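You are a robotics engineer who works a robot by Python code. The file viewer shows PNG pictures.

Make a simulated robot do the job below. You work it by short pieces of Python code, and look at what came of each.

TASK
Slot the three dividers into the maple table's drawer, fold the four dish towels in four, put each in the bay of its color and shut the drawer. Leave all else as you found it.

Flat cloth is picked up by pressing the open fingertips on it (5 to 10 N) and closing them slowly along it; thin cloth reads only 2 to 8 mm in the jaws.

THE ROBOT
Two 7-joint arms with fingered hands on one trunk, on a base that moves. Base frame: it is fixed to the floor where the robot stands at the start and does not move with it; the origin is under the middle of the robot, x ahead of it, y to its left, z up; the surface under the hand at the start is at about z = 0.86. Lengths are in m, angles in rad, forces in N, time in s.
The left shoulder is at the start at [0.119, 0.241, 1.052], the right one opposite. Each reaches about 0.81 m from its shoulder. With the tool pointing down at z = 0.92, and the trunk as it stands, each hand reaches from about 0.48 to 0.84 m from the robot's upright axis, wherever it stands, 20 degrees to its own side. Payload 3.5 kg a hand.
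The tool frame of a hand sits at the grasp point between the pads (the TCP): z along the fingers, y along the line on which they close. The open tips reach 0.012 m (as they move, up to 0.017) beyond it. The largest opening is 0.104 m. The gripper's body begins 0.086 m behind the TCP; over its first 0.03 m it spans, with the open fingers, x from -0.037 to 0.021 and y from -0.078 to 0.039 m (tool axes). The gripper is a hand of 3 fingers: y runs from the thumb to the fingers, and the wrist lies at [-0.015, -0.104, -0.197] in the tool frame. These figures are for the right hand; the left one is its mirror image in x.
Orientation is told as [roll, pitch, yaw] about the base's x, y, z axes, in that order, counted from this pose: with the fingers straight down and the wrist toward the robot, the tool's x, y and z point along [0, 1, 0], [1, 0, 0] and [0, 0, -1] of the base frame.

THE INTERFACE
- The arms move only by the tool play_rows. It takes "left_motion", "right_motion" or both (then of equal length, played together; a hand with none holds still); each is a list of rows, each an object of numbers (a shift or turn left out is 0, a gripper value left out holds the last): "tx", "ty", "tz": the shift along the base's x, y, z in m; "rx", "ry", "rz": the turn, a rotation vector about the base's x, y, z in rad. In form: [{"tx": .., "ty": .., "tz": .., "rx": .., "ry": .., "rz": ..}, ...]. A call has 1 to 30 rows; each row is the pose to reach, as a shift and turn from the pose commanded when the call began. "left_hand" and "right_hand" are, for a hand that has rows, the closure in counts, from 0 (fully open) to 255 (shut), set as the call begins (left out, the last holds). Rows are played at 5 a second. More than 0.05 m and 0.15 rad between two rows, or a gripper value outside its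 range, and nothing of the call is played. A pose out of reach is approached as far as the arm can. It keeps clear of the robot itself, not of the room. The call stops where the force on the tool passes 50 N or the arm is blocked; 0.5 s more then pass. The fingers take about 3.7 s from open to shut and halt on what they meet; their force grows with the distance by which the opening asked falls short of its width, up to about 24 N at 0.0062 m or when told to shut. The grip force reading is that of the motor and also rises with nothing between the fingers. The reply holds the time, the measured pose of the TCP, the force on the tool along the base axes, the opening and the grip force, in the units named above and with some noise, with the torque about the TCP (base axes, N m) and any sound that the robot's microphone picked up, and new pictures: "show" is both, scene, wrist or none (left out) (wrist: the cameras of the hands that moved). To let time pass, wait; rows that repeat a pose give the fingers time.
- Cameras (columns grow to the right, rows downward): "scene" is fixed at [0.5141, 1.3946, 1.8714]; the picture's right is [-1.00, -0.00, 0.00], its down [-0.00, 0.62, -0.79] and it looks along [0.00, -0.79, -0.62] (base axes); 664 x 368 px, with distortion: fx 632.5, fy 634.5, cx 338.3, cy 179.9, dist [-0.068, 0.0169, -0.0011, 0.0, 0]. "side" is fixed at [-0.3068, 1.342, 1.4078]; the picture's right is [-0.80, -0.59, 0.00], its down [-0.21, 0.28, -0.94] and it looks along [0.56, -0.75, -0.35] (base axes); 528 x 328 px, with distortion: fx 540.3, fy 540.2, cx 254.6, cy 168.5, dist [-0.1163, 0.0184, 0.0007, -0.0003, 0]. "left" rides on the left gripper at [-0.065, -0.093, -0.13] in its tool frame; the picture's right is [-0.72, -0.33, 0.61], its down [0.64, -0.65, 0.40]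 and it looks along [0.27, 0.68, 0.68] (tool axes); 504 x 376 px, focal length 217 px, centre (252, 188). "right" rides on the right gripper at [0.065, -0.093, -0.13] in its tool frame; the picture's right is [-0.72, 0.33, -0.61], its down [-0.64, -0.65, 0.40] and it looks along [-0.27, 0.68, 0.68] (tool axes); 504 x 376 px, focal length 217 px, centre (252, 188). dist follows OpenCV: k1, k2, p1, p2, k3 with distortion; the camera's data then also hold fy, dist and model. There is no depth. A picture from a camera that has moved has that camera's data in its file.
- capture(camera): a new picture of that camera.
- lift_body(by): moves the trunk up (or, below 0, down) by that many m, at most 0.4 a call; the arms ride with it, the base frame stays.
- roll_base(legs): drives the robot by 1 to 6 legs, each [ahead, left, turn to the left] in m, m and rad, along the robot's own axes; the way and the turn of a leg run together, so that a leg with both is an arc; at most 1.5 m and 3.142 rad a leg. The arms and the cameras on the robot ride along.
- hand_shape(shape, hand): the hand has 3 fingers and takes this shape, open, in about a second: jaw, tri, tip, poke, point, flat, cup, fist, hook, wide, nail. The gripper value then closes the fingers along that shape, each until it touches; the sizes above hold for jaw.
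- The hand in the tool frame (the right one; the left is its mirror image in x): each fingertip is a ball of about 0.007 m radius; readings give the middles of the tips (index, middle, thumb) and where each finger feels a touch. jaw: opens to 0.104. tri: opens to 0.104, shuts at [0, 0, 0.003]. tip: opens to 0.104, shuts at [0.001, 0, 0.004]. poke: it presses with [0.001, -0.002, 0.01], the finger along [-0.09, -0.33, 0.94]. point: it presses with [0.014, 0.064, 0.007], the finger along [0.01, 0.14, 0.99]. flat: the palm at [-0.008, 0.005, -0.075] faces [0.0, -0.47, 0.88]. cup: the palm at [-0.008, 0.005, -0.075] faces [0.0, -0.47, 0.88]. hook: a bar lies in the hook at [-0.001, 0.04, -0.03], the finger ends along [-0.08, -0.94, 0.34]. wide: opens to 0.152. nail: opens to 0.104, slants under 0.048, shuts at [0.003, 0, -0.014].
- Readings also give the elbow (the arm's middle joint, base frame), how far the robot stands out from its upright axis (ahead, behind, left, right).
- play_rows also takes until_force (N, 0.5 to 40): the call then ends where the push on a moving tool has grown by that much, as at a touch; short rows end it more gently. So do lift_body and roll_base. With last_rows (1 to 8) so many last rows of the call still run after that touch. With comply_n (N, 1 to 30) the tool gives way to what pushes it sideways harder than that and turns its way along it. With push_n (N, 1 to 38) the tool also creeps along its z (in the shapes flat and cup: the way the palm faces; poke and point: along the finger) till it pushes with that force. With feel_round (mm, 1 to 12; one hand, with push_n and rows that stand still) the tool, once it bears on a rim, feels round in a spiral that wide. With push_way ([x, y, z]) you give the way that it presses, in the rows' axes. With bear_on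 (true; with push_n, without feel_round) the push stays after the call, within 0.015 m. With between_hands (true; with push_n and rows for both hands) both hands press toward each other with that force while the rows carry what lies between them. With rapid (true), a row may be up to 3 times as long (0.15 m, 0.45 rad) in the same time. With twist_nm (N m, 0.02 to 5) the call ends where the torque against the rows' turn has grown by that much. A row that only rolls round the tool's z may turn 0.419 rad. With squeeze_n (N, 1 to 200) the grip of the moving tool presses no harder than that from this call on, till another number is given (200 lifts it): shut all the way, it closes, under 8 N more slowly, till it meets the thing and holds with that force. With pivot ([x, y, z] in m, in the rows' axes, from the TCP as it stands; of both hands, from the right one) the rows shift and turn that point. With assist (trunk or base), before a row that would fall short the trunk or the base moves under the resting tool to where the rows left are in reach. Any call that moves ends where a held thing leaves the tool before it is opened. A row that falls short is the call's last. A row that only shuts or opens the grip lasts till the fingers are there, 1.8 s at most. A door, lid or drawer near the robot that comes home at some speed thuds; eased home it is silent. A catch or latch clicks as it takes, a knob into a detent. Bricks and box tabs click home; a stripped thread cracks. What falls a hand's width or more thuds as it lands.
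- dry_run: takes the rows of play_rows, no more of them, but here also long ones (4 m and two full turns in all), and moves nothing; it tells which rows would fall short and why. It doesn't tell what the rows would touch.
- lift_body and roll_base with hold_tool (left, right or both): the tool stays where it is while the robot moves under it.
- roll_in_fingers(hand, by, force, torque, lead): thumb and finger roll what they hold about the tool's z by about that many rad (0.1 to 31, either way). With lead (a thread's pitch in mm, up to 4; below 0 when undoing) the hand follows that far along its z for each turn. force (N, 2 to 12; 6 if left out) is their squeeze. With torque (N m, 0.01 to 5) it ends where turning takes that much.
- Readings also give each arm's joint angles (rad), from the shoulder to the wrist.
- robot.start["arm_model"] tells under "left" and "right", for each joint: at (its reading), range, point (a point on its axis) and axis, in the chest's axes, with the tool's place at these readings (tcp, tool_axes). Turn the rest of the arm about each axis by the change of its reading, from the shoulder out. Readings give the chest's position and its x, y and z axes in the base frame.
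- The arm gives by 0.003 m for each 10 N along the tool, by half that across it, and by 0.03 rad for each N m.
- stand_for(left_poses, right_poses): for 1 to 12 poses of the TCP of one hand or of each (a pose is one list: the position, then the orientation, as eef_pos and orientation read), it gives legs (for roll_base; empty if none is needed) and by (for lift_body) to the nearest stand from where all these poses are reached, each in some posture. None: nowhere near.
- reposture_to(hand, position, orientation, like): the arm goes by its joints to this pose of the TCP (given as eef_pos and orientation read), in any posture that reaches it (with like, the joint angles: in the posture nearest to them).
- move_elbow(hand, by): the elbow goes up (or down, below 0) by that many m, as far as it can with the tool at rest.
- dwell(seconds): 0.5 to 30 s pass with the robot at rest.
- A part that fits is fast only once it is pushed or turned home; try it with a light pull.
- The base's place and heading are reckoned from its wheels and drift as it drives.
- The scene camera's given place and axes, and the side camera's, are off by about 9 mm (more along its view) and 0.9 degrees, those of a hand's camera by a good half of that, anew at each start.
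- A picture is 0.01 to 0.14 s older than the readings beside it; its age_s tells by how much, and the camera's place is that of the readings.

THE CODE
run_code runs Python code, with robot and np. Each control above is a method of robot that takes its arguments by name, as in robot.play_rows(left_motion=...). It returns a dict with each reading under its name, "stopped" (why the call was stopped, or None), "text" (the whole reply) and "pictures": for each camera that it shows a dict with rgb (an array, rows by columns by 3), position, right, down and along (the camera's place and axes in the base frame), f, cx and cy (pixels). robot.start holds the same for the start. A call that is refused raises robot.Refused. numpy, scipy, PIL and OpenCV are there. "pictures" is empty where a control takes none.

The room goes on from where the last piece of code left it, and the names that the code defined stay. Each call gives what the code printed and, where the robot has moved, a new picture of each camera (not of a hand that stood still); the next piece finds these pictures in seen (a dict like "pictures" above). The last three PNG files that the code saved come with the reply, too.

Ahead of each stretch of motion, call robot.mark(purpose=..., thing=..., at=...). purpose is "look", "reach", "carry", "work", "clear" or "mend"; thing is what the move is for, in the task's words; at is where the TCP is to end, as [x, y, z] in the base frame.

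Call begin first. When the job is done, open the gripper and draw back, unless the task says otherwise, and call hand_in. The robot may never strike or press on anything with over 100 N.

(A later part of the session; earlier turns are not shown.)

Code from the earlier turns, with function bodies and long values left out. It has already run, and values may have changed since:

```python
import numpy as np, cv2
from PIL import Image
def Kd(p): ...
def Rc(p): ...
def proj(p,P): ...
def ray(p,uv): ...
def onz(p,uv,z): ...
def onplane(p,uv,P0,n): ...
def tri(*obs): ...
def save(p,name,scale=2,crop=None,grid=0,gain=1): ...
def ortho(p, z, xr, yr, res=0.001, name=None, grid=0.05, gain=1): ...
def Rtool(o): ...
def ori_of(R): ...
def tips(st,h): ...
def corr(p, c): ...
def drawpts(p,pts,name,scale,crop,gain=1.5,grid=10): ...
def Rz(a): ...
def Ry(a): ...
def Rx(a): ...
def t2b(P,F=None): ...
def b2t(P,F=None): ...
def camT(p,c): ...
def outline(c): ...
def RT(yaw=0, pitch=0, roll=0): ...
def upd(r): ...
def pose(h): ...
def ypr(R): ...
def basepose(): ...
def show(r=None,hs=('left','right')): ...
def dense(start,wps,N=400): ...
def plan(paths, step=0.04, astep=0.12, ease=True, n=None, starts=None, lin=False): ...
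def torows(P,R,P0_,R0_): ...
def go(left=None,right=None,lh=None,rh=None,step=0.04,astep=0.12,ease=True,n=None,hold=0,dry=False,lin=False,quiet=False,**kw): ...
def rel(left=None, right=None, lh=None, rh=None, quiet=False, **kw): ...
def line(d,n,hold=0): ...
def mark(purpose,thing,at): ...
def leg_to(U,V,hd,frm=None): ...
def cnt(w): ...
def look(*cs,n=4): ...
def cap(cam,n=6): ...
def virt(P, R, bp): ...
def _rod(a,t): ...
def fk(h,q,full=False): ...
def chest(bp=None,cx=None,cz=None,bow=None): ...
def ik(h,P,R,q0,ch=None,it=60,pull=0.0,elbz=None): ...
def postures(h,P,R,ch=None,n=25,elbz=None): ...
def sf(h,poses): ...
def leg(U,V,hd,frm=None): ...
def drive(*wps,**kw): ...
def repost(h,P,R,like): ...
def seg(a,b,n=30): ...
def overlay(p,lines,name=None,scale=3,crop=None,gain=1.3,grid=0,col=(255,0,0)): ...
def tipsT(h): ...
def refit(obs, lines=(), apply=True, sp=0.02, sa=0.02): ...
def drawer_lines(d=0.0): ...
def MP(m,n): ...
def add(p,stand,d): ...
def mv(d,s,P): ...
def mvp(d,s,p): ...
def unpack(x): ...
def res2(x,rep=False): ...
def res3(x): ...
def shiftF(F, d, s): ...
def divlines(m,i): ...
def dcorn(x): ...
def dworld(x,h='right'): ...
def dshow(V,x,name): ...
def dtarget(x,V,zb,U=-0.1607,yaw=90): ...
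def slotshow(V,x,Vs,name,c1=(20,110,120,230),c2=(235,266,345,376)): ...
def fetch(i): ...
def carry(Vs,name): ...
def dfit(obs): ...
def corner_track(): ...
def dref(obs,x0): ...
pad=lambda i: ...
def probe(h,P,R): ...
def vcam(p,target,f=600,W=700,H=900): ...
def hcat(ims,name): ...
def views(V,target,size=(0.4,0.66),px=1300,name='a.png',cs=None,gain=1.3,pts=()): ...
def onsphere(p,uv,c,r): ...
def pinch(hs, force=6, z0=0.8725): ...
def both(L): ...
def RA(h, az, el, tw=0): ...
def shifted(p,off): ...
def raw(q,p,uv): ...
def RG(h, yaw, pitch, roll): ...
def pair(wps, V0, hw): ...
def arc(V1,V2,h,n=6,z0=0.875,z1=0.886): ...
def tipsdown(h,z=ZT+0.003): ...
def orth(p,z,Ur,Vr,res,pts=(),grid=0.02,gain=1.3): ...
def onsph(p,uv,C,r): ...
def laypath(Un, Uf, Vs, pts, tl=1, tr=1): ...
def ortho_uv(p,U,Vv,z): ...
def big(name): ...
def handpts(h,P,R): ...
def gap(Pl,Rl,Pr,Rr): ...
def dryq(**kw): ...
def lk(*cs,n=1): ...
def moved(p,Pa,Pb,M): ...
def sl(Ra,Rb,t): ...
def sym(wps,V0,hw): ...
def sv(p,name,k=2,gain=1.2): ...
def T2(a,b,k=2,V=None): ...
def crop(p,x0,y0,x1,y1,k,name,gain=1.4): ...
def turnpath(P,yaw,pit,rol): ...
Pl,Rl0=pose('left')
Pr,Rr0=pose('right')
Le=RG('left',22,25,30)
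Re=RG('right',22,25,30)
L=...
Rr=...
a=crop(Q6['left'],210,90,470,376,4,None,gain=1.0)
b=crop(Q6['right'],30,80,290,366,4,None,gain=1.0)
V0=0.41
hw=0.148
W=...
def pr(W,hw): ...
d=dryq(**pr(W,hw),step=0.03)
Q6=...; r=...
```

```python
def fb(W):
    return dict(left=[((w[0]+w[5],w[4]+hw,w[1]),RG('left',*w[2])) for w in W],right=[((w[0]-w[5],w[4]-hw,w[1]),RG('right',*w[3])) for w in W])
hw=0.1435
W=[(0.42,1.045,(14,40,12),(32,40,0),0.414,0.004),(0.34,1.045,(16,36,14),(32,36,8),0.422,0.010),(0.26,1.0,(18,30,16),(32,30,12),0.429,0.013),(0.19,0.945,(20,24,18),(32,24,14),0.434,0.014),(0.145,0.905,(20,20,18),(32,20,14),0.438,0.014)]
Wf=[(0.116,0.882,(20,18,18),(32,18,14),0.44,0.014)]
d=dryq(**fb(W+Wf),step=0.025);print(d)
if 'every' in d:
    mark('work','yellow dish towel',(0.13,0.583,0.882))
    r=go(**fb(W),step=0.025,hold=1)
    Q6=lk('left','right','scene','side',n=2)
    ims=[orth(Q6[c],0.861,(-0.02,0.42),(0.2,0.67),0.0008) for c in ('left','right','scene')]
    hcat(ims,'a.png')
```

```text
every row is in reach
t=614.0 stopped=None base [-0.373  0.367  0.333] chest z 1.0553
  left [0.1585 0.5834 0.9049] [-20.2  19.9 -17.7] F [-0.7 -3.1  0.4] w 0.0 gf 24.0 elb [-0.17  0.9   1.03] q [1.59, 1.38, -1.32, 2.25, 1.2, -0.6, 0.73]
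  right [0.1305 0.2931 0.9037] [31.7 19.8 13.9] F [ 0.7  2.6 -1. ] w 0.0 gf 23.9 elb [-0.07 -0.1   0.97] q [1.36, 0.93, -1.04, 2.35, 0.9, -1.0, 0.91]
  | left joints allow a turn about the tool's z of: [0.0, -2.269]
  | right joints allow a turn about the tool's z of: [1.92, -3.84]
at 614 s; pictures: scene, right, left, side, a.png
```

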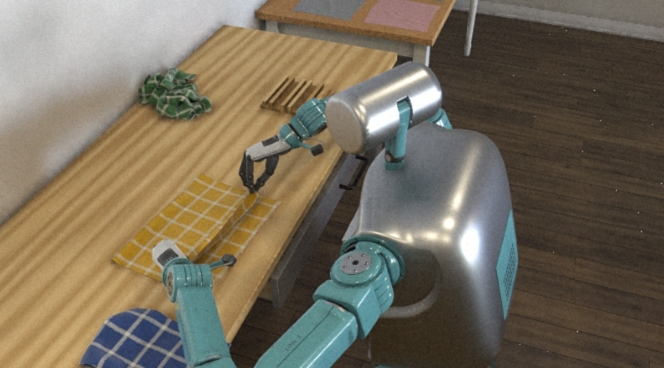

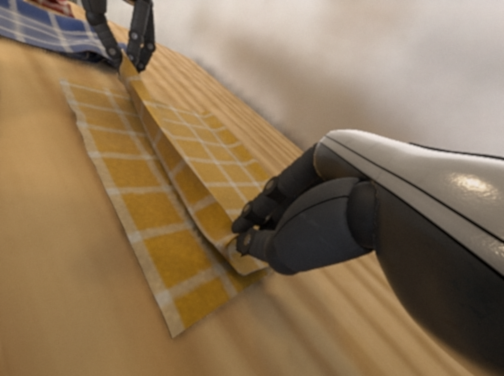

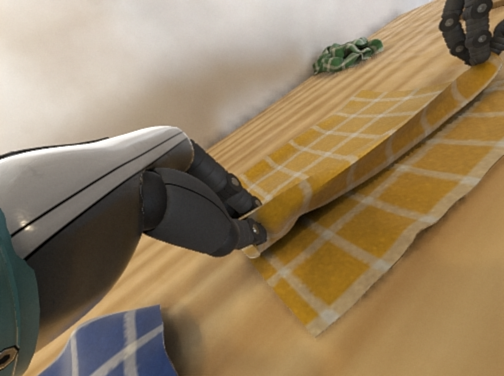

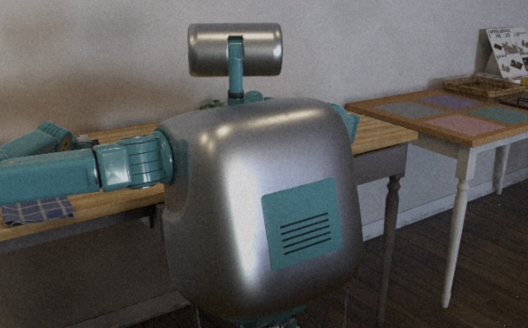

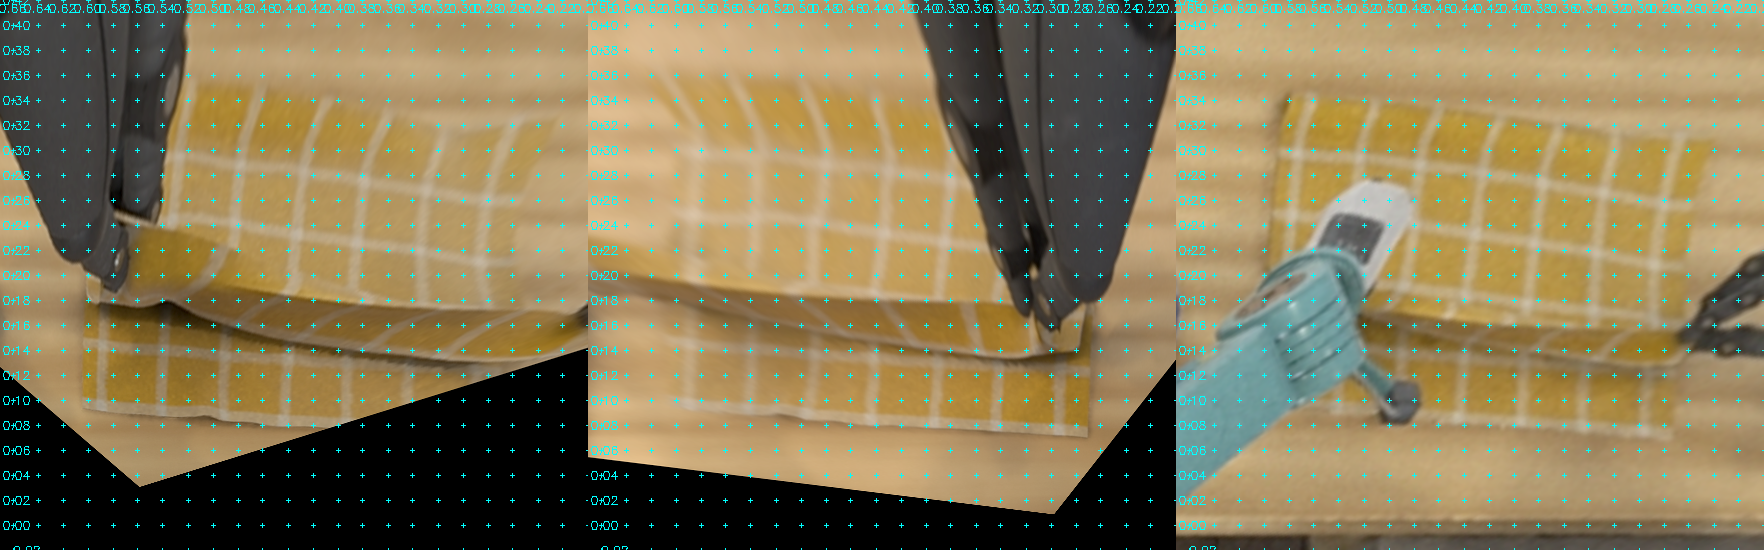

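```python
L=[((0.135,0.584,0.892),RG('left',21,19,17)),((0.117,0.584,0.881),RG('left',22,18,16))]
Rr=[((0.11,0.294,0.891),RG('right',32,19,13)),((0.094,0.294,0.880),RG('right',32,17,12))]
d=dryq(left=L,right=Rr,step=0.012);print(d)
if 'every' in d:
    r=go(left=L,right=Rr,step=0.012,hold=1)
    Q6=lk('left','right','scene',n=2)
    ims=[orth(Q6[c],0.861,(-0.02,0.42),(0.2,0.67),0.0008) for c in ('left','right','scene')]
    hcat(ims,'a.png')
```

```text
every row is in reach
t=615.6 stopped=None base [-0.373  0.367  0.333] chest z 1.0553
  left [0.1169 0.5835 0.8816] [-21.8  18.4 -16. ] F [-0.5 -1.9 -0.7] w 0.0 gf 23.7 elb [-0.2   0.91  1.04] q [1.53, 1.48, -1.34, 2.39, 1.08, -0.58, 0.8]
  right [0.0948 0.2939 0.8813] [32.5 17.1 11.9] F [1.3 3.2 0.6] w 0.0 gf 23.8 elb [-0.07 -0.1   0.96] q [1.32, 0.94, -1.06, 2.47, 0.81, -1.09, 0.98]
  | left joints allow a turn about the tool's z of: [0.0, -2.094]
  | right joints allow a turn about the tool's z of: [0.175, -4.014]
at 617 s; pictures: scene, right, left, side, a.png
```

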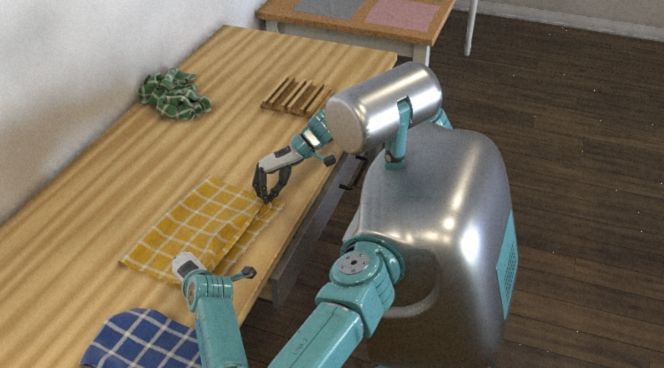

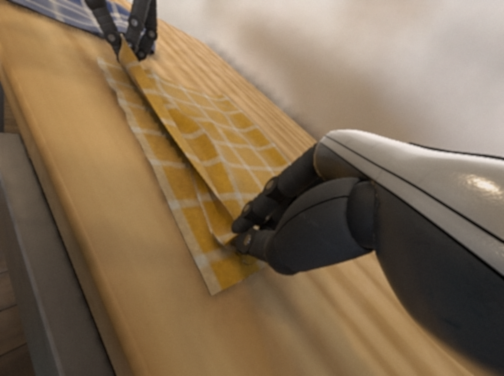

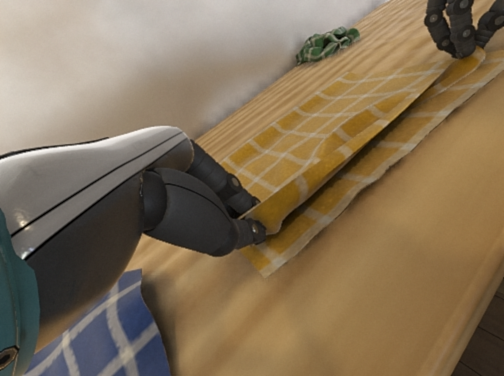

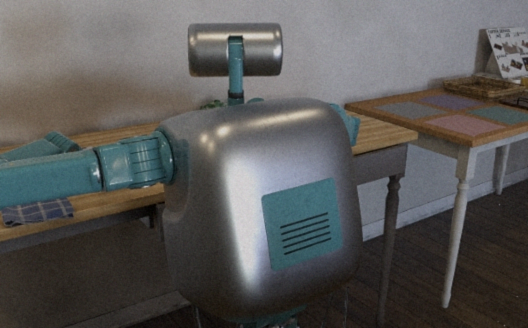

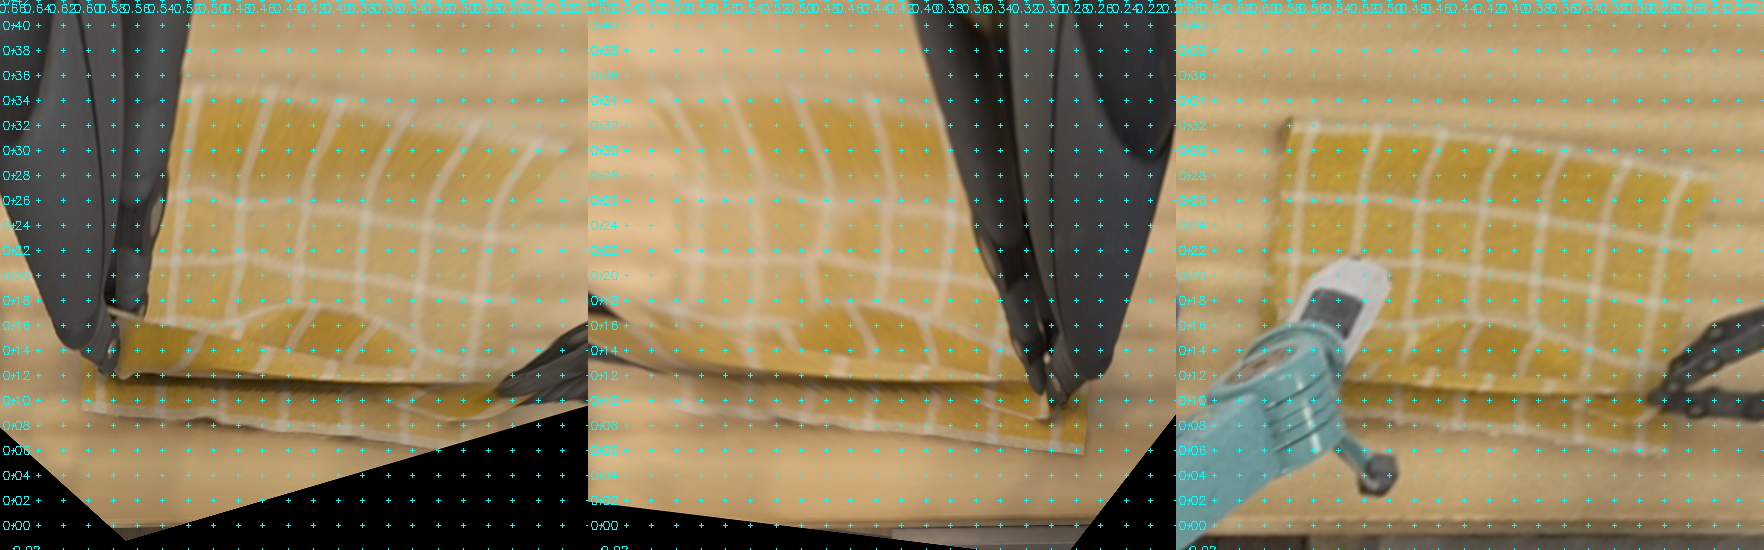

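```python
L=[((0.10,0.588,0.884),RG('left',22,12,14)),((0.078,0.598,0.888),RG('left',22,5,12)),((0.085,0.615,0.93),RG('left',25,2,8)),((0.14,0.61,0.99),RG('left',30,5,5))]
Rr=[((0.078,0.29,0.883),RG('right',33,10,11)),((0.056,0.28,0.887),RG('right',35,2,9)),((0.065,0.265,0.93),RG('right',40,0,6)),((0.11,0.27,0.99),RG('right',50,3,2))]
d=dryq(left=L,right=Rr,step=0.02);print(d)
if 'every' in d:
    mark('clear','yellow dish towel',(0.14,0.61,0.99))
    r=rel(left=[(0,0,0.001),(-0.001,0,0.002),(-0.003,0,0.002)],right=[(0,0,0.001),(-0.001,0,0.002),(-0.003,0,0.002)],lh=cnt(0.026),rh=cnt(0.026),quiet=True)
    r=go(left=L,right=Rr,step=0.02,hold=1)
    Q6=lk('left','right','scene',n=2)
    ims=[orth(Q6[c],0.863,(-0.02,0.42),(0.2,0.67),0.0008) for c in ('left','right','scene')]
    hcat(ims,'a.png')
```

```text
every row is in reach
t=620.7 stopped=None base [-0.373  0.367  0.333] chest z 1.0553
  left [0.1388 0.6095 0.9906] [-30.    4.5  -5.1] F [-0.7  1.   0.1] w 0.0262 gf 0.0 elb [-0.12  0.88  1.07] q [1.88, 1.22, -1.14, 2.09, 1.62, -1.25, 0.42]
  right [0.11  0.271 0.99 ] [50.1  3.1  1.9] F [ 0.6 -0.9 -1.1] w 0.0265 gf 0.1 elb [-0.02 -0.06  1.04] q [1.75, 0.77, -0.95, 2.13, 1.5, -1.44, 0.48]
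  | left joints allow a turn about the tool's z of: [3.142, -2.967]
  | right joints allow a turn about the tool's z of: [3.142, -3.142]
at 621 s; pictures: scene, right, left, side, a.png
```

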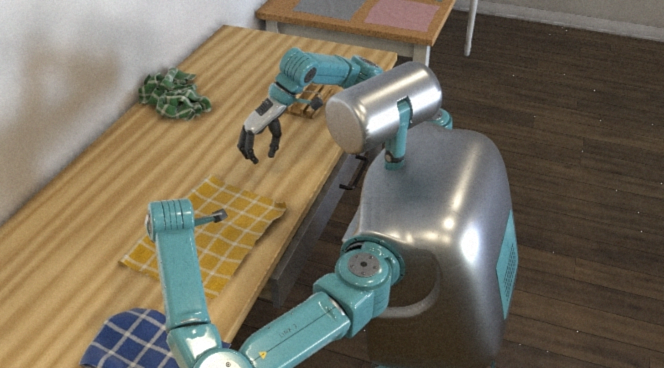

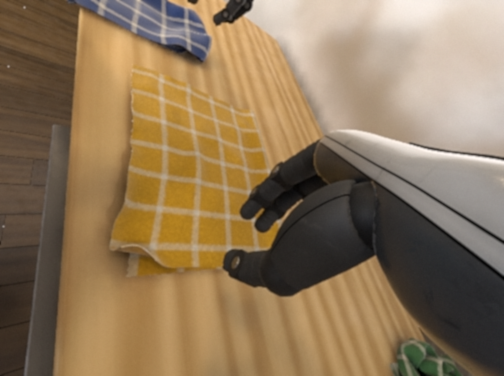

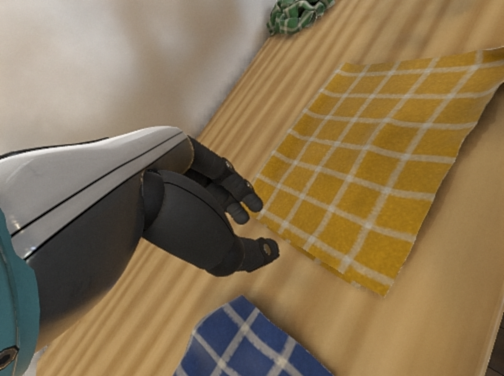

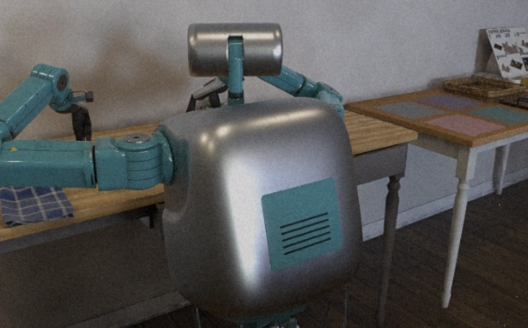

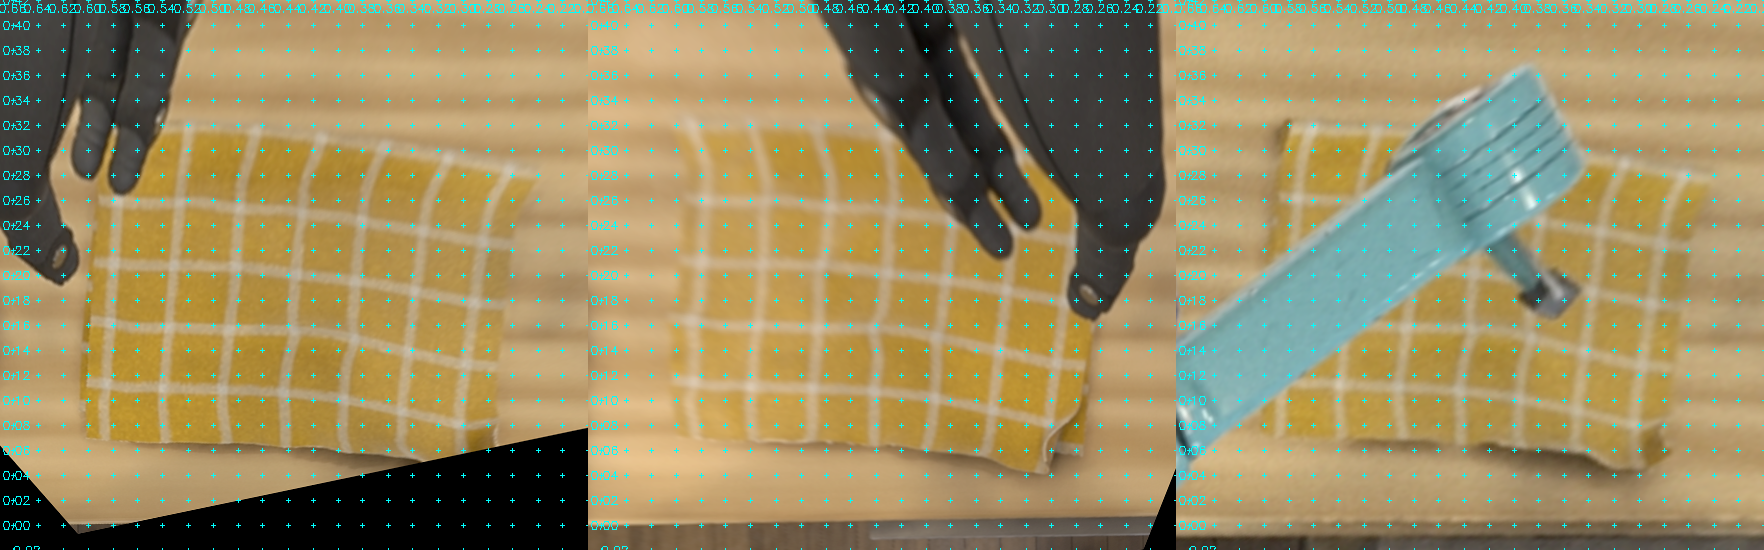

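```python
Rr=[((0.108,0.37,0.96),RT(70,2)),((0.106,0.4355,0.895),RT(86,0))]
L=[((0.23,0.50,0.97),RT(-65,3)),((0.274,0.4215,0.895),RT(-93,0))]
d=dryq(left=L+[((0.274,0.4215,0.868),RT(-93,0))],right=Rr+[((0.106,0.4355,0.868),RT(86,0))]);print(d)
print([gap(np.array(a),b,np.array(c),d_) for (a,b),(c,d_) in zip(L,Rr)])
if 'every' in d:
    mark('reach','yellow dish towel',(0.106,0.4355,0.88))
    r=go(left=L,right=Rr,lh=cnt(0.06),rh=cnt(0.06),step=0.03,hold=1)
    Q6=lk('left','right','scene',n=2)
    tp=list(tipsT('left'))+list(tipsT('right'));print(np.round(tp,3))
    ims=[orth(Q6[c],0.863,(-0.02,0.42),(0.2,0.67),0.0008,pts=tp) for c in ('left','right','scene')]
    hcat(ims,'a.png')
```

```text
every row is in reach
[(np.float64(0.107), 1, 1), (np.float64(0.077), 6, 3)]
t=624.3 stopped=None base [-0.373  0.367  0.333] chest z 1.0552
  left [0.2755 0.4221 0.8946] [-92.7   0.4  -0.1] F [-1.1  0.1  0.6] w 0.0586 gf 0.1 elb [0.05 0.65 1.04] q [1.79, 0.21, -1.2, 0.82, 1.84, -1.45, -1.04]
  right [0.1053 0.4352 0.8949] [86.  -0.1  0.2] F [ 0.3 -0.9  0. ] w 0.0584 gf 0.0 elb [0.04 0.08 1.  ] q [1.64, 0.26, -1.18, 1.74, 1.48, -1.29, -0.09]
  | left joints allow a turn about the tool's z of: [0.175, -2.967]
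  | right joints allow a turn about the tool's z of: [2.967, -1.92]
[[0.268 0.386 0.891]
 [0.284 0.384 0.891]
 [0.278 0.46  0.891]
 [0.102 0.473 0.89 ]
 [0.119 0.472 0.891]
 [0.103 0.398 0.892]]
at 624 s; pictures: scene, right, left, side, a.png
```

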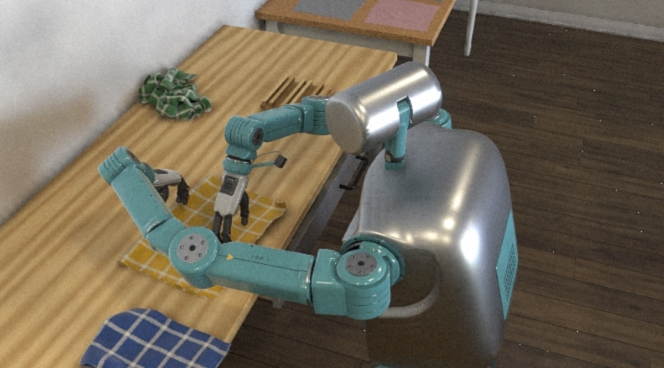

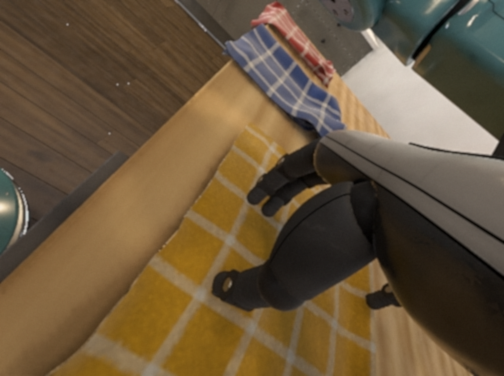

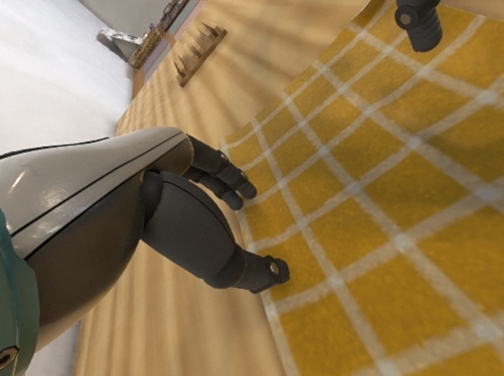

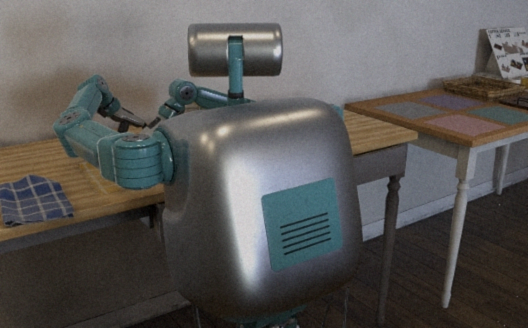

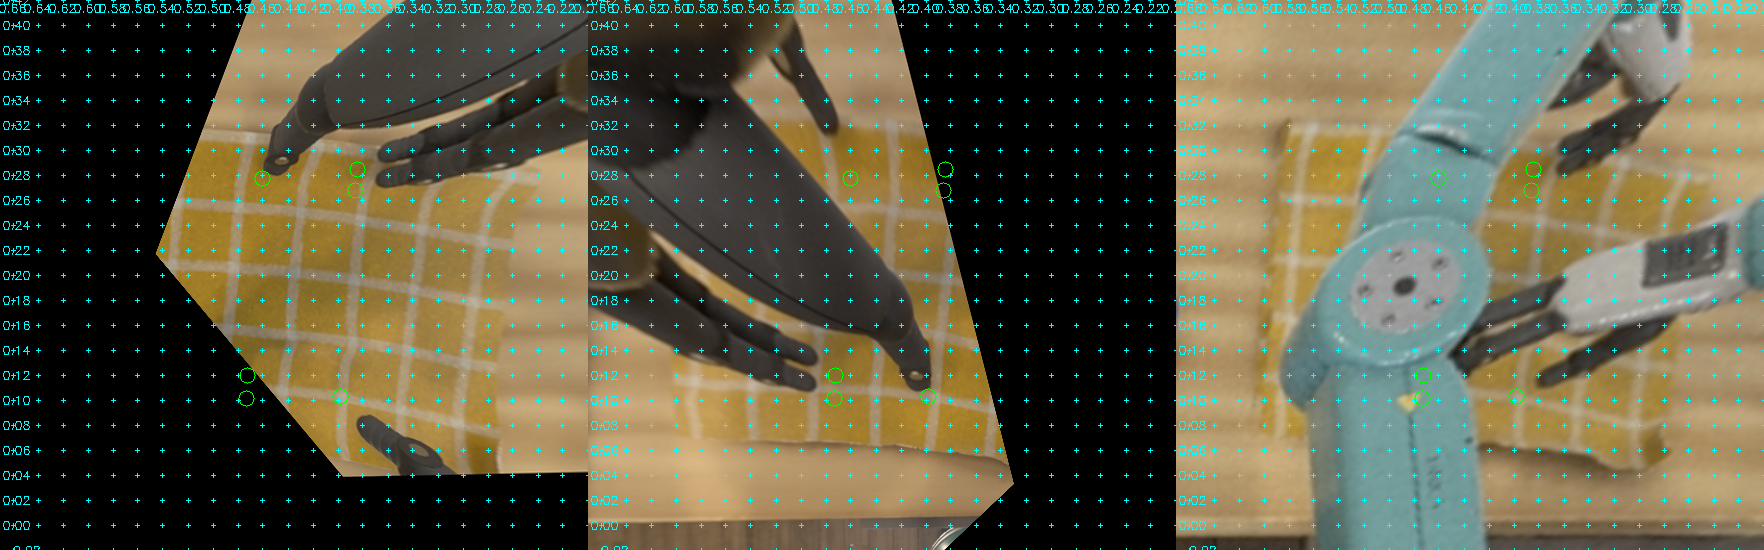

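```python
r=go(left=[((0.274,0.4215,0.880),RT(-93,0))],right=[((0.105,0.436,0.880),RT(86,0))],step=0.012,quiet=True)
r=pinch(['left','right'],force=7)
Q6=lk('left','right',n=2)
sv(Q6['left'],'a.png');sv(Q6['right'],'b.png')
```

```text
t=630.9 stopped=None base [-0.373  0.367  0.333] chest z 1.0553
  left [0.2732 0.4211 0.8732] [-93.2  -0.1   0.4] F [-0.9  1.1  7.6] w 0.0021 gf 24.2 elb [0.05 0.65 1.03] q [1.74, 0.22, -1.2, 0.84, 1.81, -1.42, -1.05]
  right [0.1053 0.4368 0.8734] [86.2  0.3 -0.4] F [1.6 0.5 7.8] w 0.0 gf 24.3 elb [0.04 0.07 0.98] q [1.6, 0.27, -1.2, 1.75, 1.43, -1.26, -0.1]
  | left joints allow a turn about the tool's z of: [0.175, -1.92]
  | right joints allow a turn about the tool's z of: [2.967, -1.92]
left z at touch 0.8729 [[-0.0041, 0.0059, 0.0028], [0.0082, 0.002, 0.0025], [-0.0006, -0.0092, 0.0012]]
right z at touch 0.8729 [[0.0063, 0.0, 0.0034], [-0.0118, 0.0003, 0.0048], [-0.0017, -0.0125, 0.0033]]
at 631 s; pictures: scene, right, left, side, a.png, b.png
```

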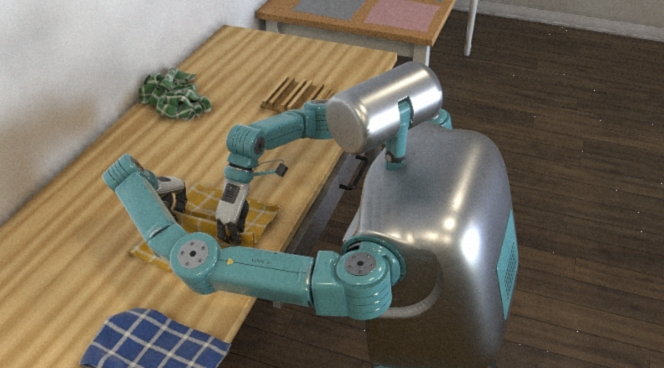

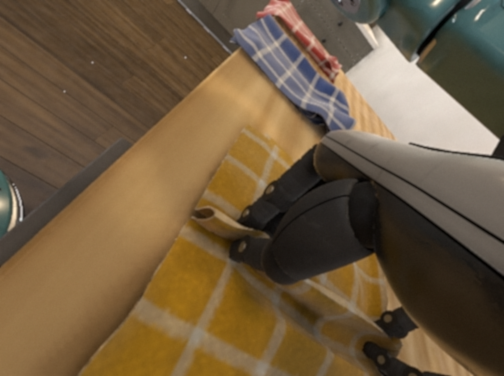

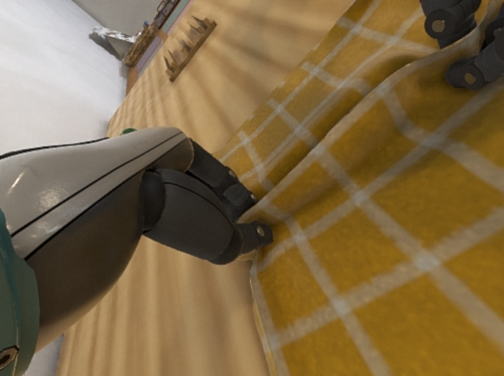

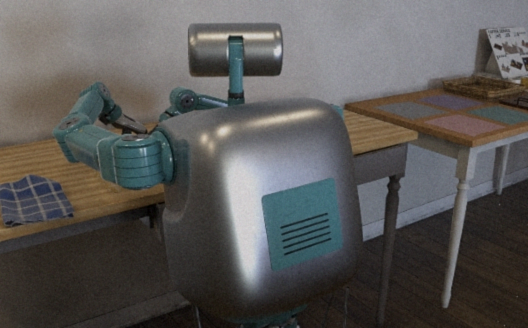

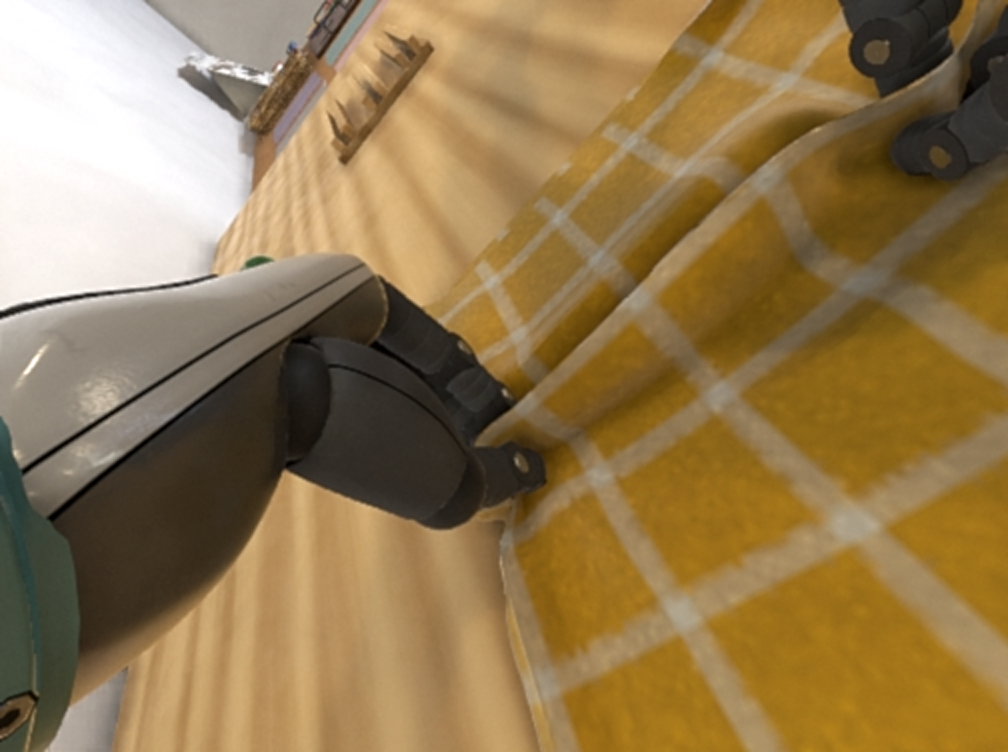

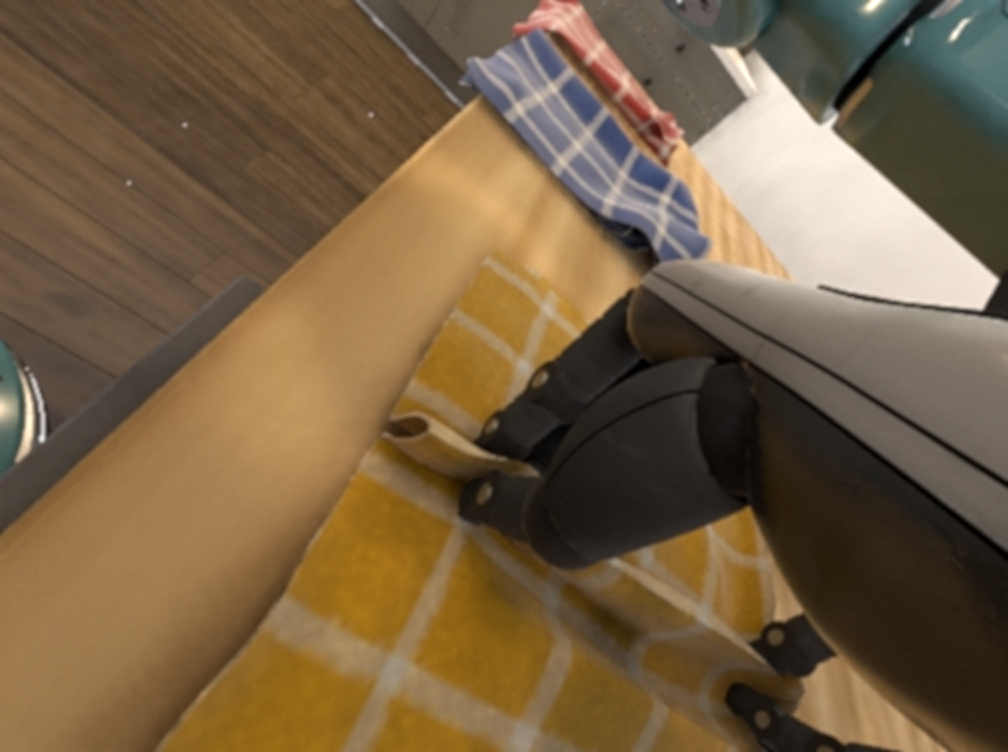

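```python
L=[((0.272,0.423,0.92),RT(-92,0)),((0.262,0.432,1.03),RT(-89,0))]
Rr=[((0.104,0.436,0.92),RT(87,0)),((0.094,0.432,1.03),RT(90,0))]
d=dryq(left=L,right=Rr,step=0.015);print(d)
if 'every' in d:
    mark('work','yellow dish towel',(0.094,0.432,1.03))
    r=go(left=L,right=Rr,step=0.015,hold=1)
    Q6=lk('left','right','scene',n=1)
    sv(Q6['left'],'a.png');sv(Q6['right'],'b.png');crop(Q6['scene'],110,100,330,320,5,'c.png',gain=1.1)
```

```text
every row is in reach
t=633.8 stopped=None base [-0.373  0.367  0.333] chest z 1.056
  left [0.2623 0.432  1.0264] [-89.    0.1  -0.2] F [-1.   0.2 -0.1] w 0.0021 gf 24.3 elb [0.04 0.64 1.11] q [2.02, 0.19, -1.13, 0.75, 1.87, -1.63, -0.88]
  right [0.0945 0.4309 1.0258] [89.7 -0.5  0.2] F [ 0.9 -1.2 -1.1] w 0.0 gf 23.8 elb [0.05 0.1  1.07] q [1.87, 0.18, -1.0, 1.59, 1.69, -1.51, -0.1]
  | left joints allow a turn about the tool's z of: [0.175, -2.793]
  | right joints allow a turn about the tool's z of: [2.793, -1.222]
at 635 s; pictures: scene, right, left, side, a.png, b.png, c.png
```

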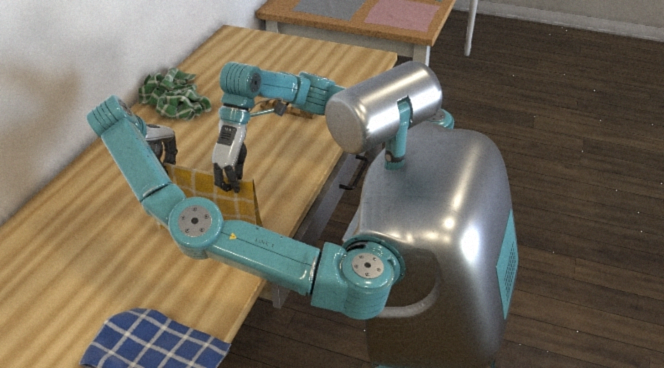

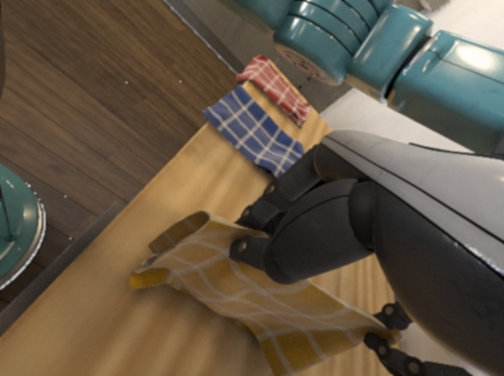

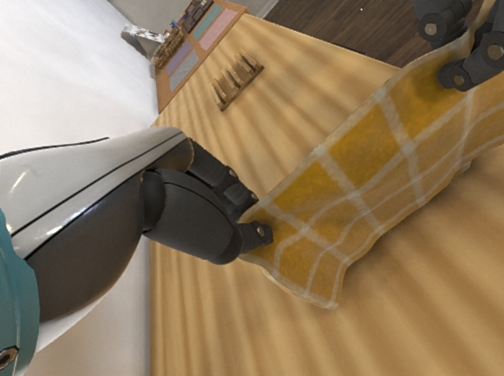

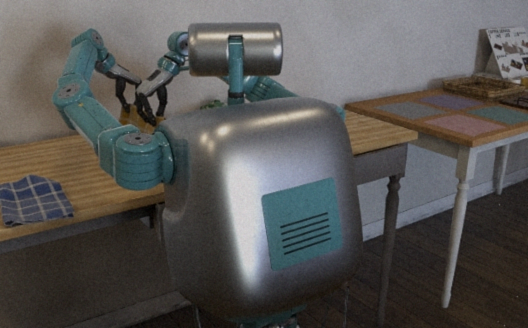

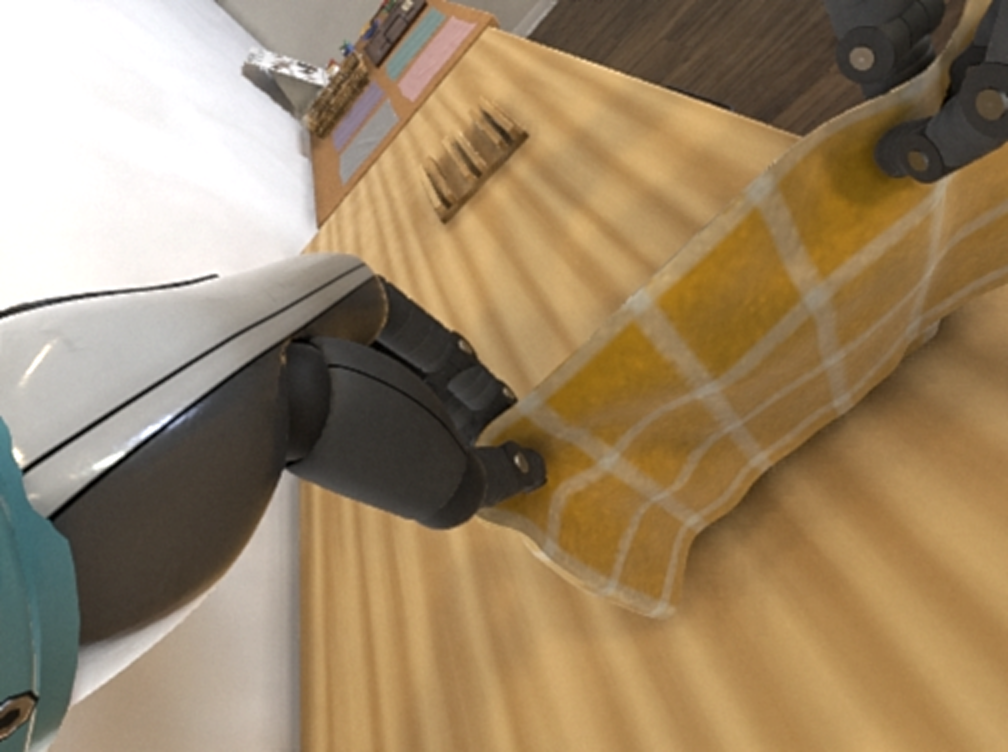

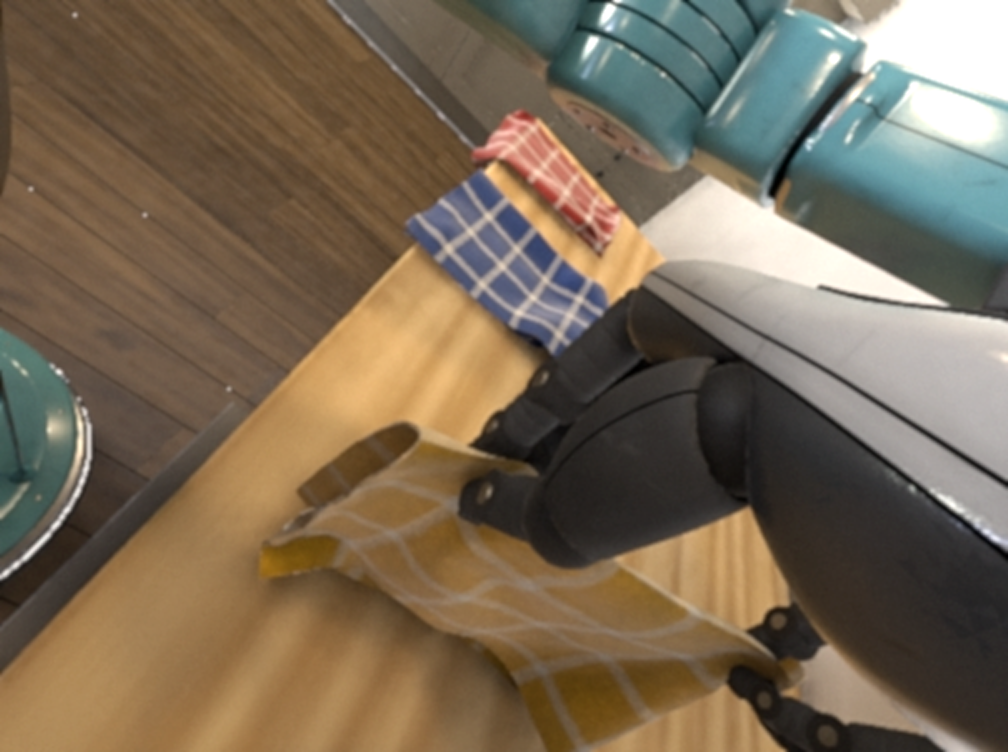

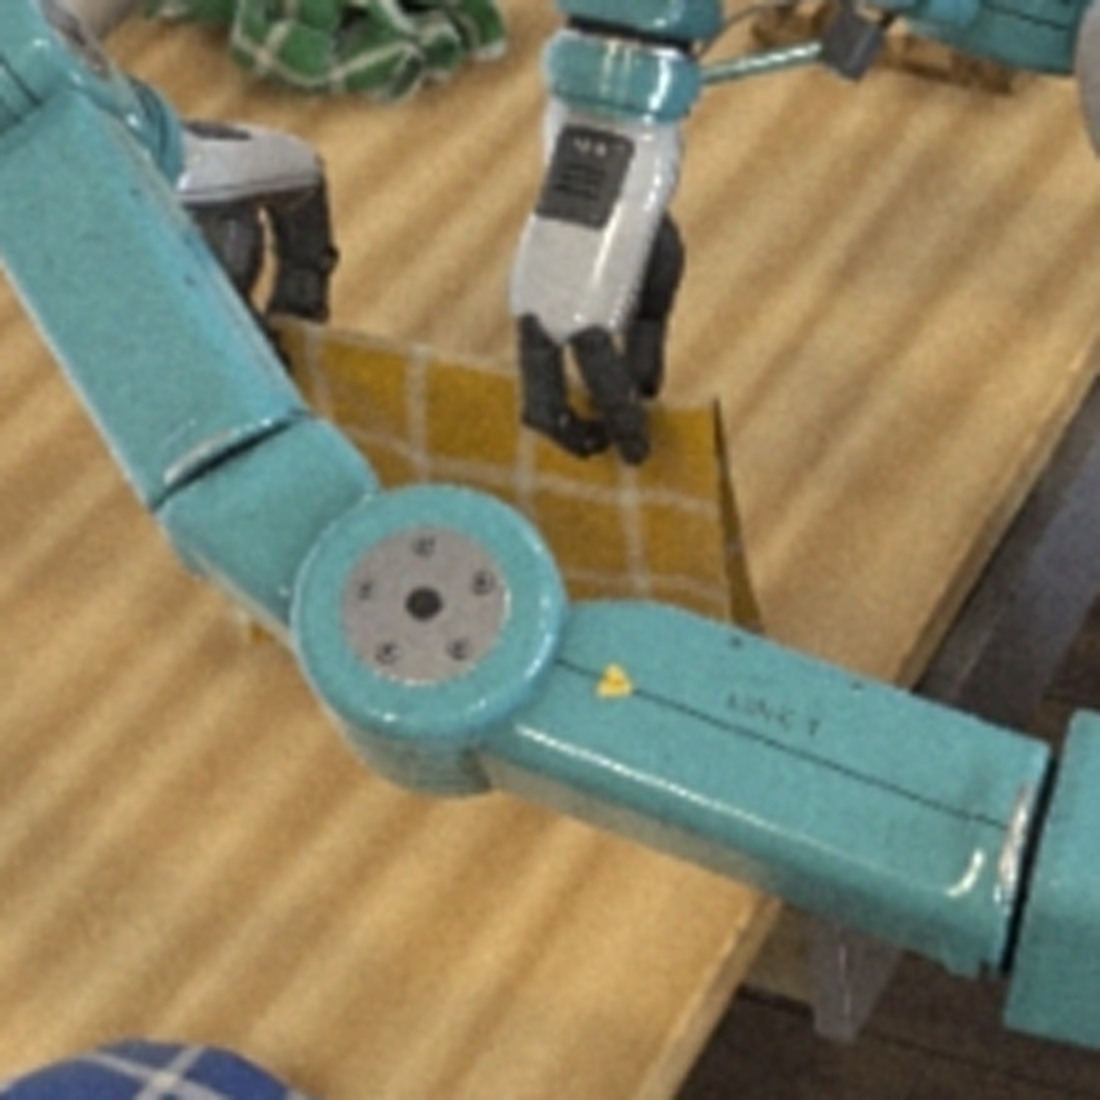

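```python
for nm,c,uv in [('L tube corner','left',(670,612)),('L mid bottom','left',(765,470)),('L bottom2','left',(700,530)),('L bottom3','left',(845,410)),('R near corner','right',(262,578)),('R near corner2','right',(262,545)),('R bottom mid','right',(475,640)),('R bottom far','right',(545,750)),('R other half','right',(300,492))]:
    print(nm,[np.round(onz(Q6[c],(uv[0]/2,uv[1]/2),z),3) for z in (0.875,0.885)])
print(tri((Q6['left'],(335,306)),(Q6['scene'],(110+248/5,100+640/5))))
```

```text
L tube corner [array([0.283, 0.48 , 0.875]), array([0.28 , 0.482, 0.885])]
L mid bottom [array([0.193, 0.444, 0.875]), array([0.193, 0.447, 0.885])]
L bottom2 [array([0.243, 0.452, 0.875]), array([0.241, 0.455, 0.885])]
L bottom3 [array([0.142, 0.44 , 0.875]), array([0.144, 0.443, 0.885])]
R near corner [array([0.068, 0.388, 0.875]), array([0.067, 0.387, 0.885])]
R near corner2 [array([0.058, 0.401, 0.875]), array([0.057, 0.399, 0.885])]
R bottom mid [array([0.204, 0.417, 0.875]), array([0.198, 0.415, 0.885])]
R bottom far [array([0.282, 0.384, 0.875]), array([0.273, 0.383, 0.885])]
R other half [array([0.057, 0.435, 0.875]), array([0.056, 0.431, 0.885])]
(array([0.2762, 0.4816, 0.8904]), [2.2, 1.0])
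at 635 s; pictures: none, as the robot has not moved
```

```python
Un,Uf=0.004,0.172
def lay(Vs,pts,tr=1.0,tl=1.0): 
    return dict(left=[((Uf+du,Vs+d,z),RT(-89,t*tl)) for du,d,z,t in pts],right=[((Un+du,Vs+d,z),RT(90,-t*tr)) for du,d,z,t in pts])
pts=[(0.04,-0.002,1.032,4),(0.004,0.005,1.026,8),(0,0.04,1.008,14),(0,0.08,0.985,20),(0,0.12,0.95,25),(0,0.15,0.915,28),(0,0.172,0.886,30)]
for tr in (1,0.6,0.2):
    print(tr,dryq(**lay(0.435,pts,tr),step=0.025))
```

```text
1 right hand would fall short: row 11, 12, 13, 14 (row 11: joint 2 at its end (1 is at the shoulder); short by 0.012 m and 0.017 rad; no clear posture reaches the last pose from here; it does with the base 0.071 m ahead and 0.071 to
0.6 right hand would fall short: row 13, 14 (row 13: joint 2 at its end (1 is at the shoulder); short by 0.006 m and 0.0 rad; no clear posture reaches the last pose from here; it does with the base 0.071 m ahead and 0.071 to the left;
0.2 every row is in reach
at 635 s; pictures: scene, side
```

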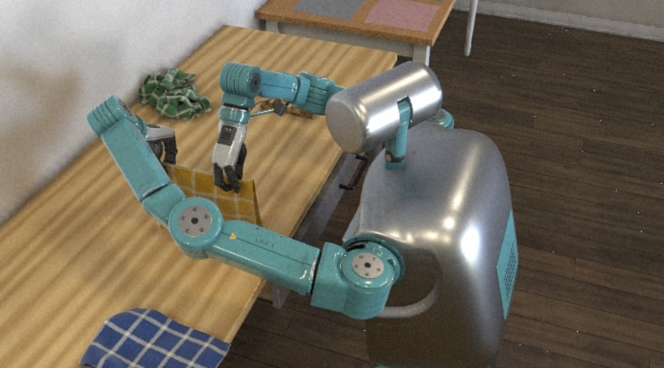

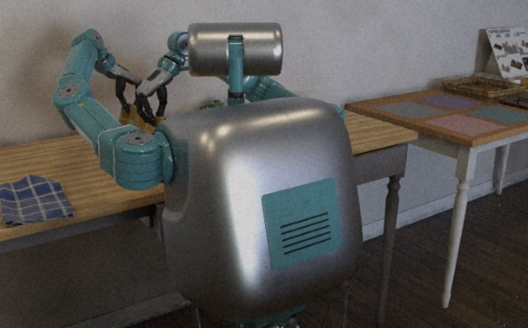

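```python
pts=[(0.04,0.004,1.032,4),(0.004,0.005,1.026,8),(0,0.04,1.008,14),(0,0.08,0.985,20),(0,0.12,0.95,25),(0,0.15,0.915,28),(0,0.17,0.888,30)]
for tr in (0.85,0.7,0.55):
    d=dryq(**lay(0.415,pts,tr),step=0.025);print(tr,d)
    if 'every' in d: break
if 'every' in d:
    mark('carry','yellow dish towel',(Un,0.585,0.888))
    r=go(**lay(0.415,pts,tr),step=0.025,hold=1)
    Q6=lk('left','right','scene',n=2)
    ims=[orth(Q6[c],0.866,(-0.1,0.3),(0.33,0.70),0.0007) for c in ('left','right','scene')]
    hcat(ims,'a.png')
```

```text
0.85 right hand would fall short: row 13, 14 (row 13: joint 2 at its end (1 is at the shoulder); short by 0.014 m and 0.017 rad; no clear posture reaches the last pose from here; it does with the base 0.071 m ahead and 0.071 to the lef
0.7 every row is in reach
t=638.2 stopped=None base [-0.373  0.367  0.333] chest z 1.0562
  left [0.1723 0.5854 0.8875] [-88.7  29.9  -0.2] F [-1.9  0.3  1.3] w 0.0021 gf 23.7 elb [-0.08  0.84  0.96] q [1.25, 0.95, -0.8, 1.47, 2.28, -1.33, -1.22]
  right [0.0042 0.5839 0.8896] [ 90.3 -20.7   0.4] F [ 0.2 -0.3  1.2] w 0.0 gf 24.5 elb [0.01 0.28 1.11] q [2.09, -0.41, -1.6, 1.21, 1.82, -1.25, 0.05]
  | left joints allow a turn about the tool's z of: [1.92, -3.84]
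  | right joints allow a turn about the tool's z of: [0.175, 0.0]
at 638 s; pictures: scene, right, left, side, a.png
```

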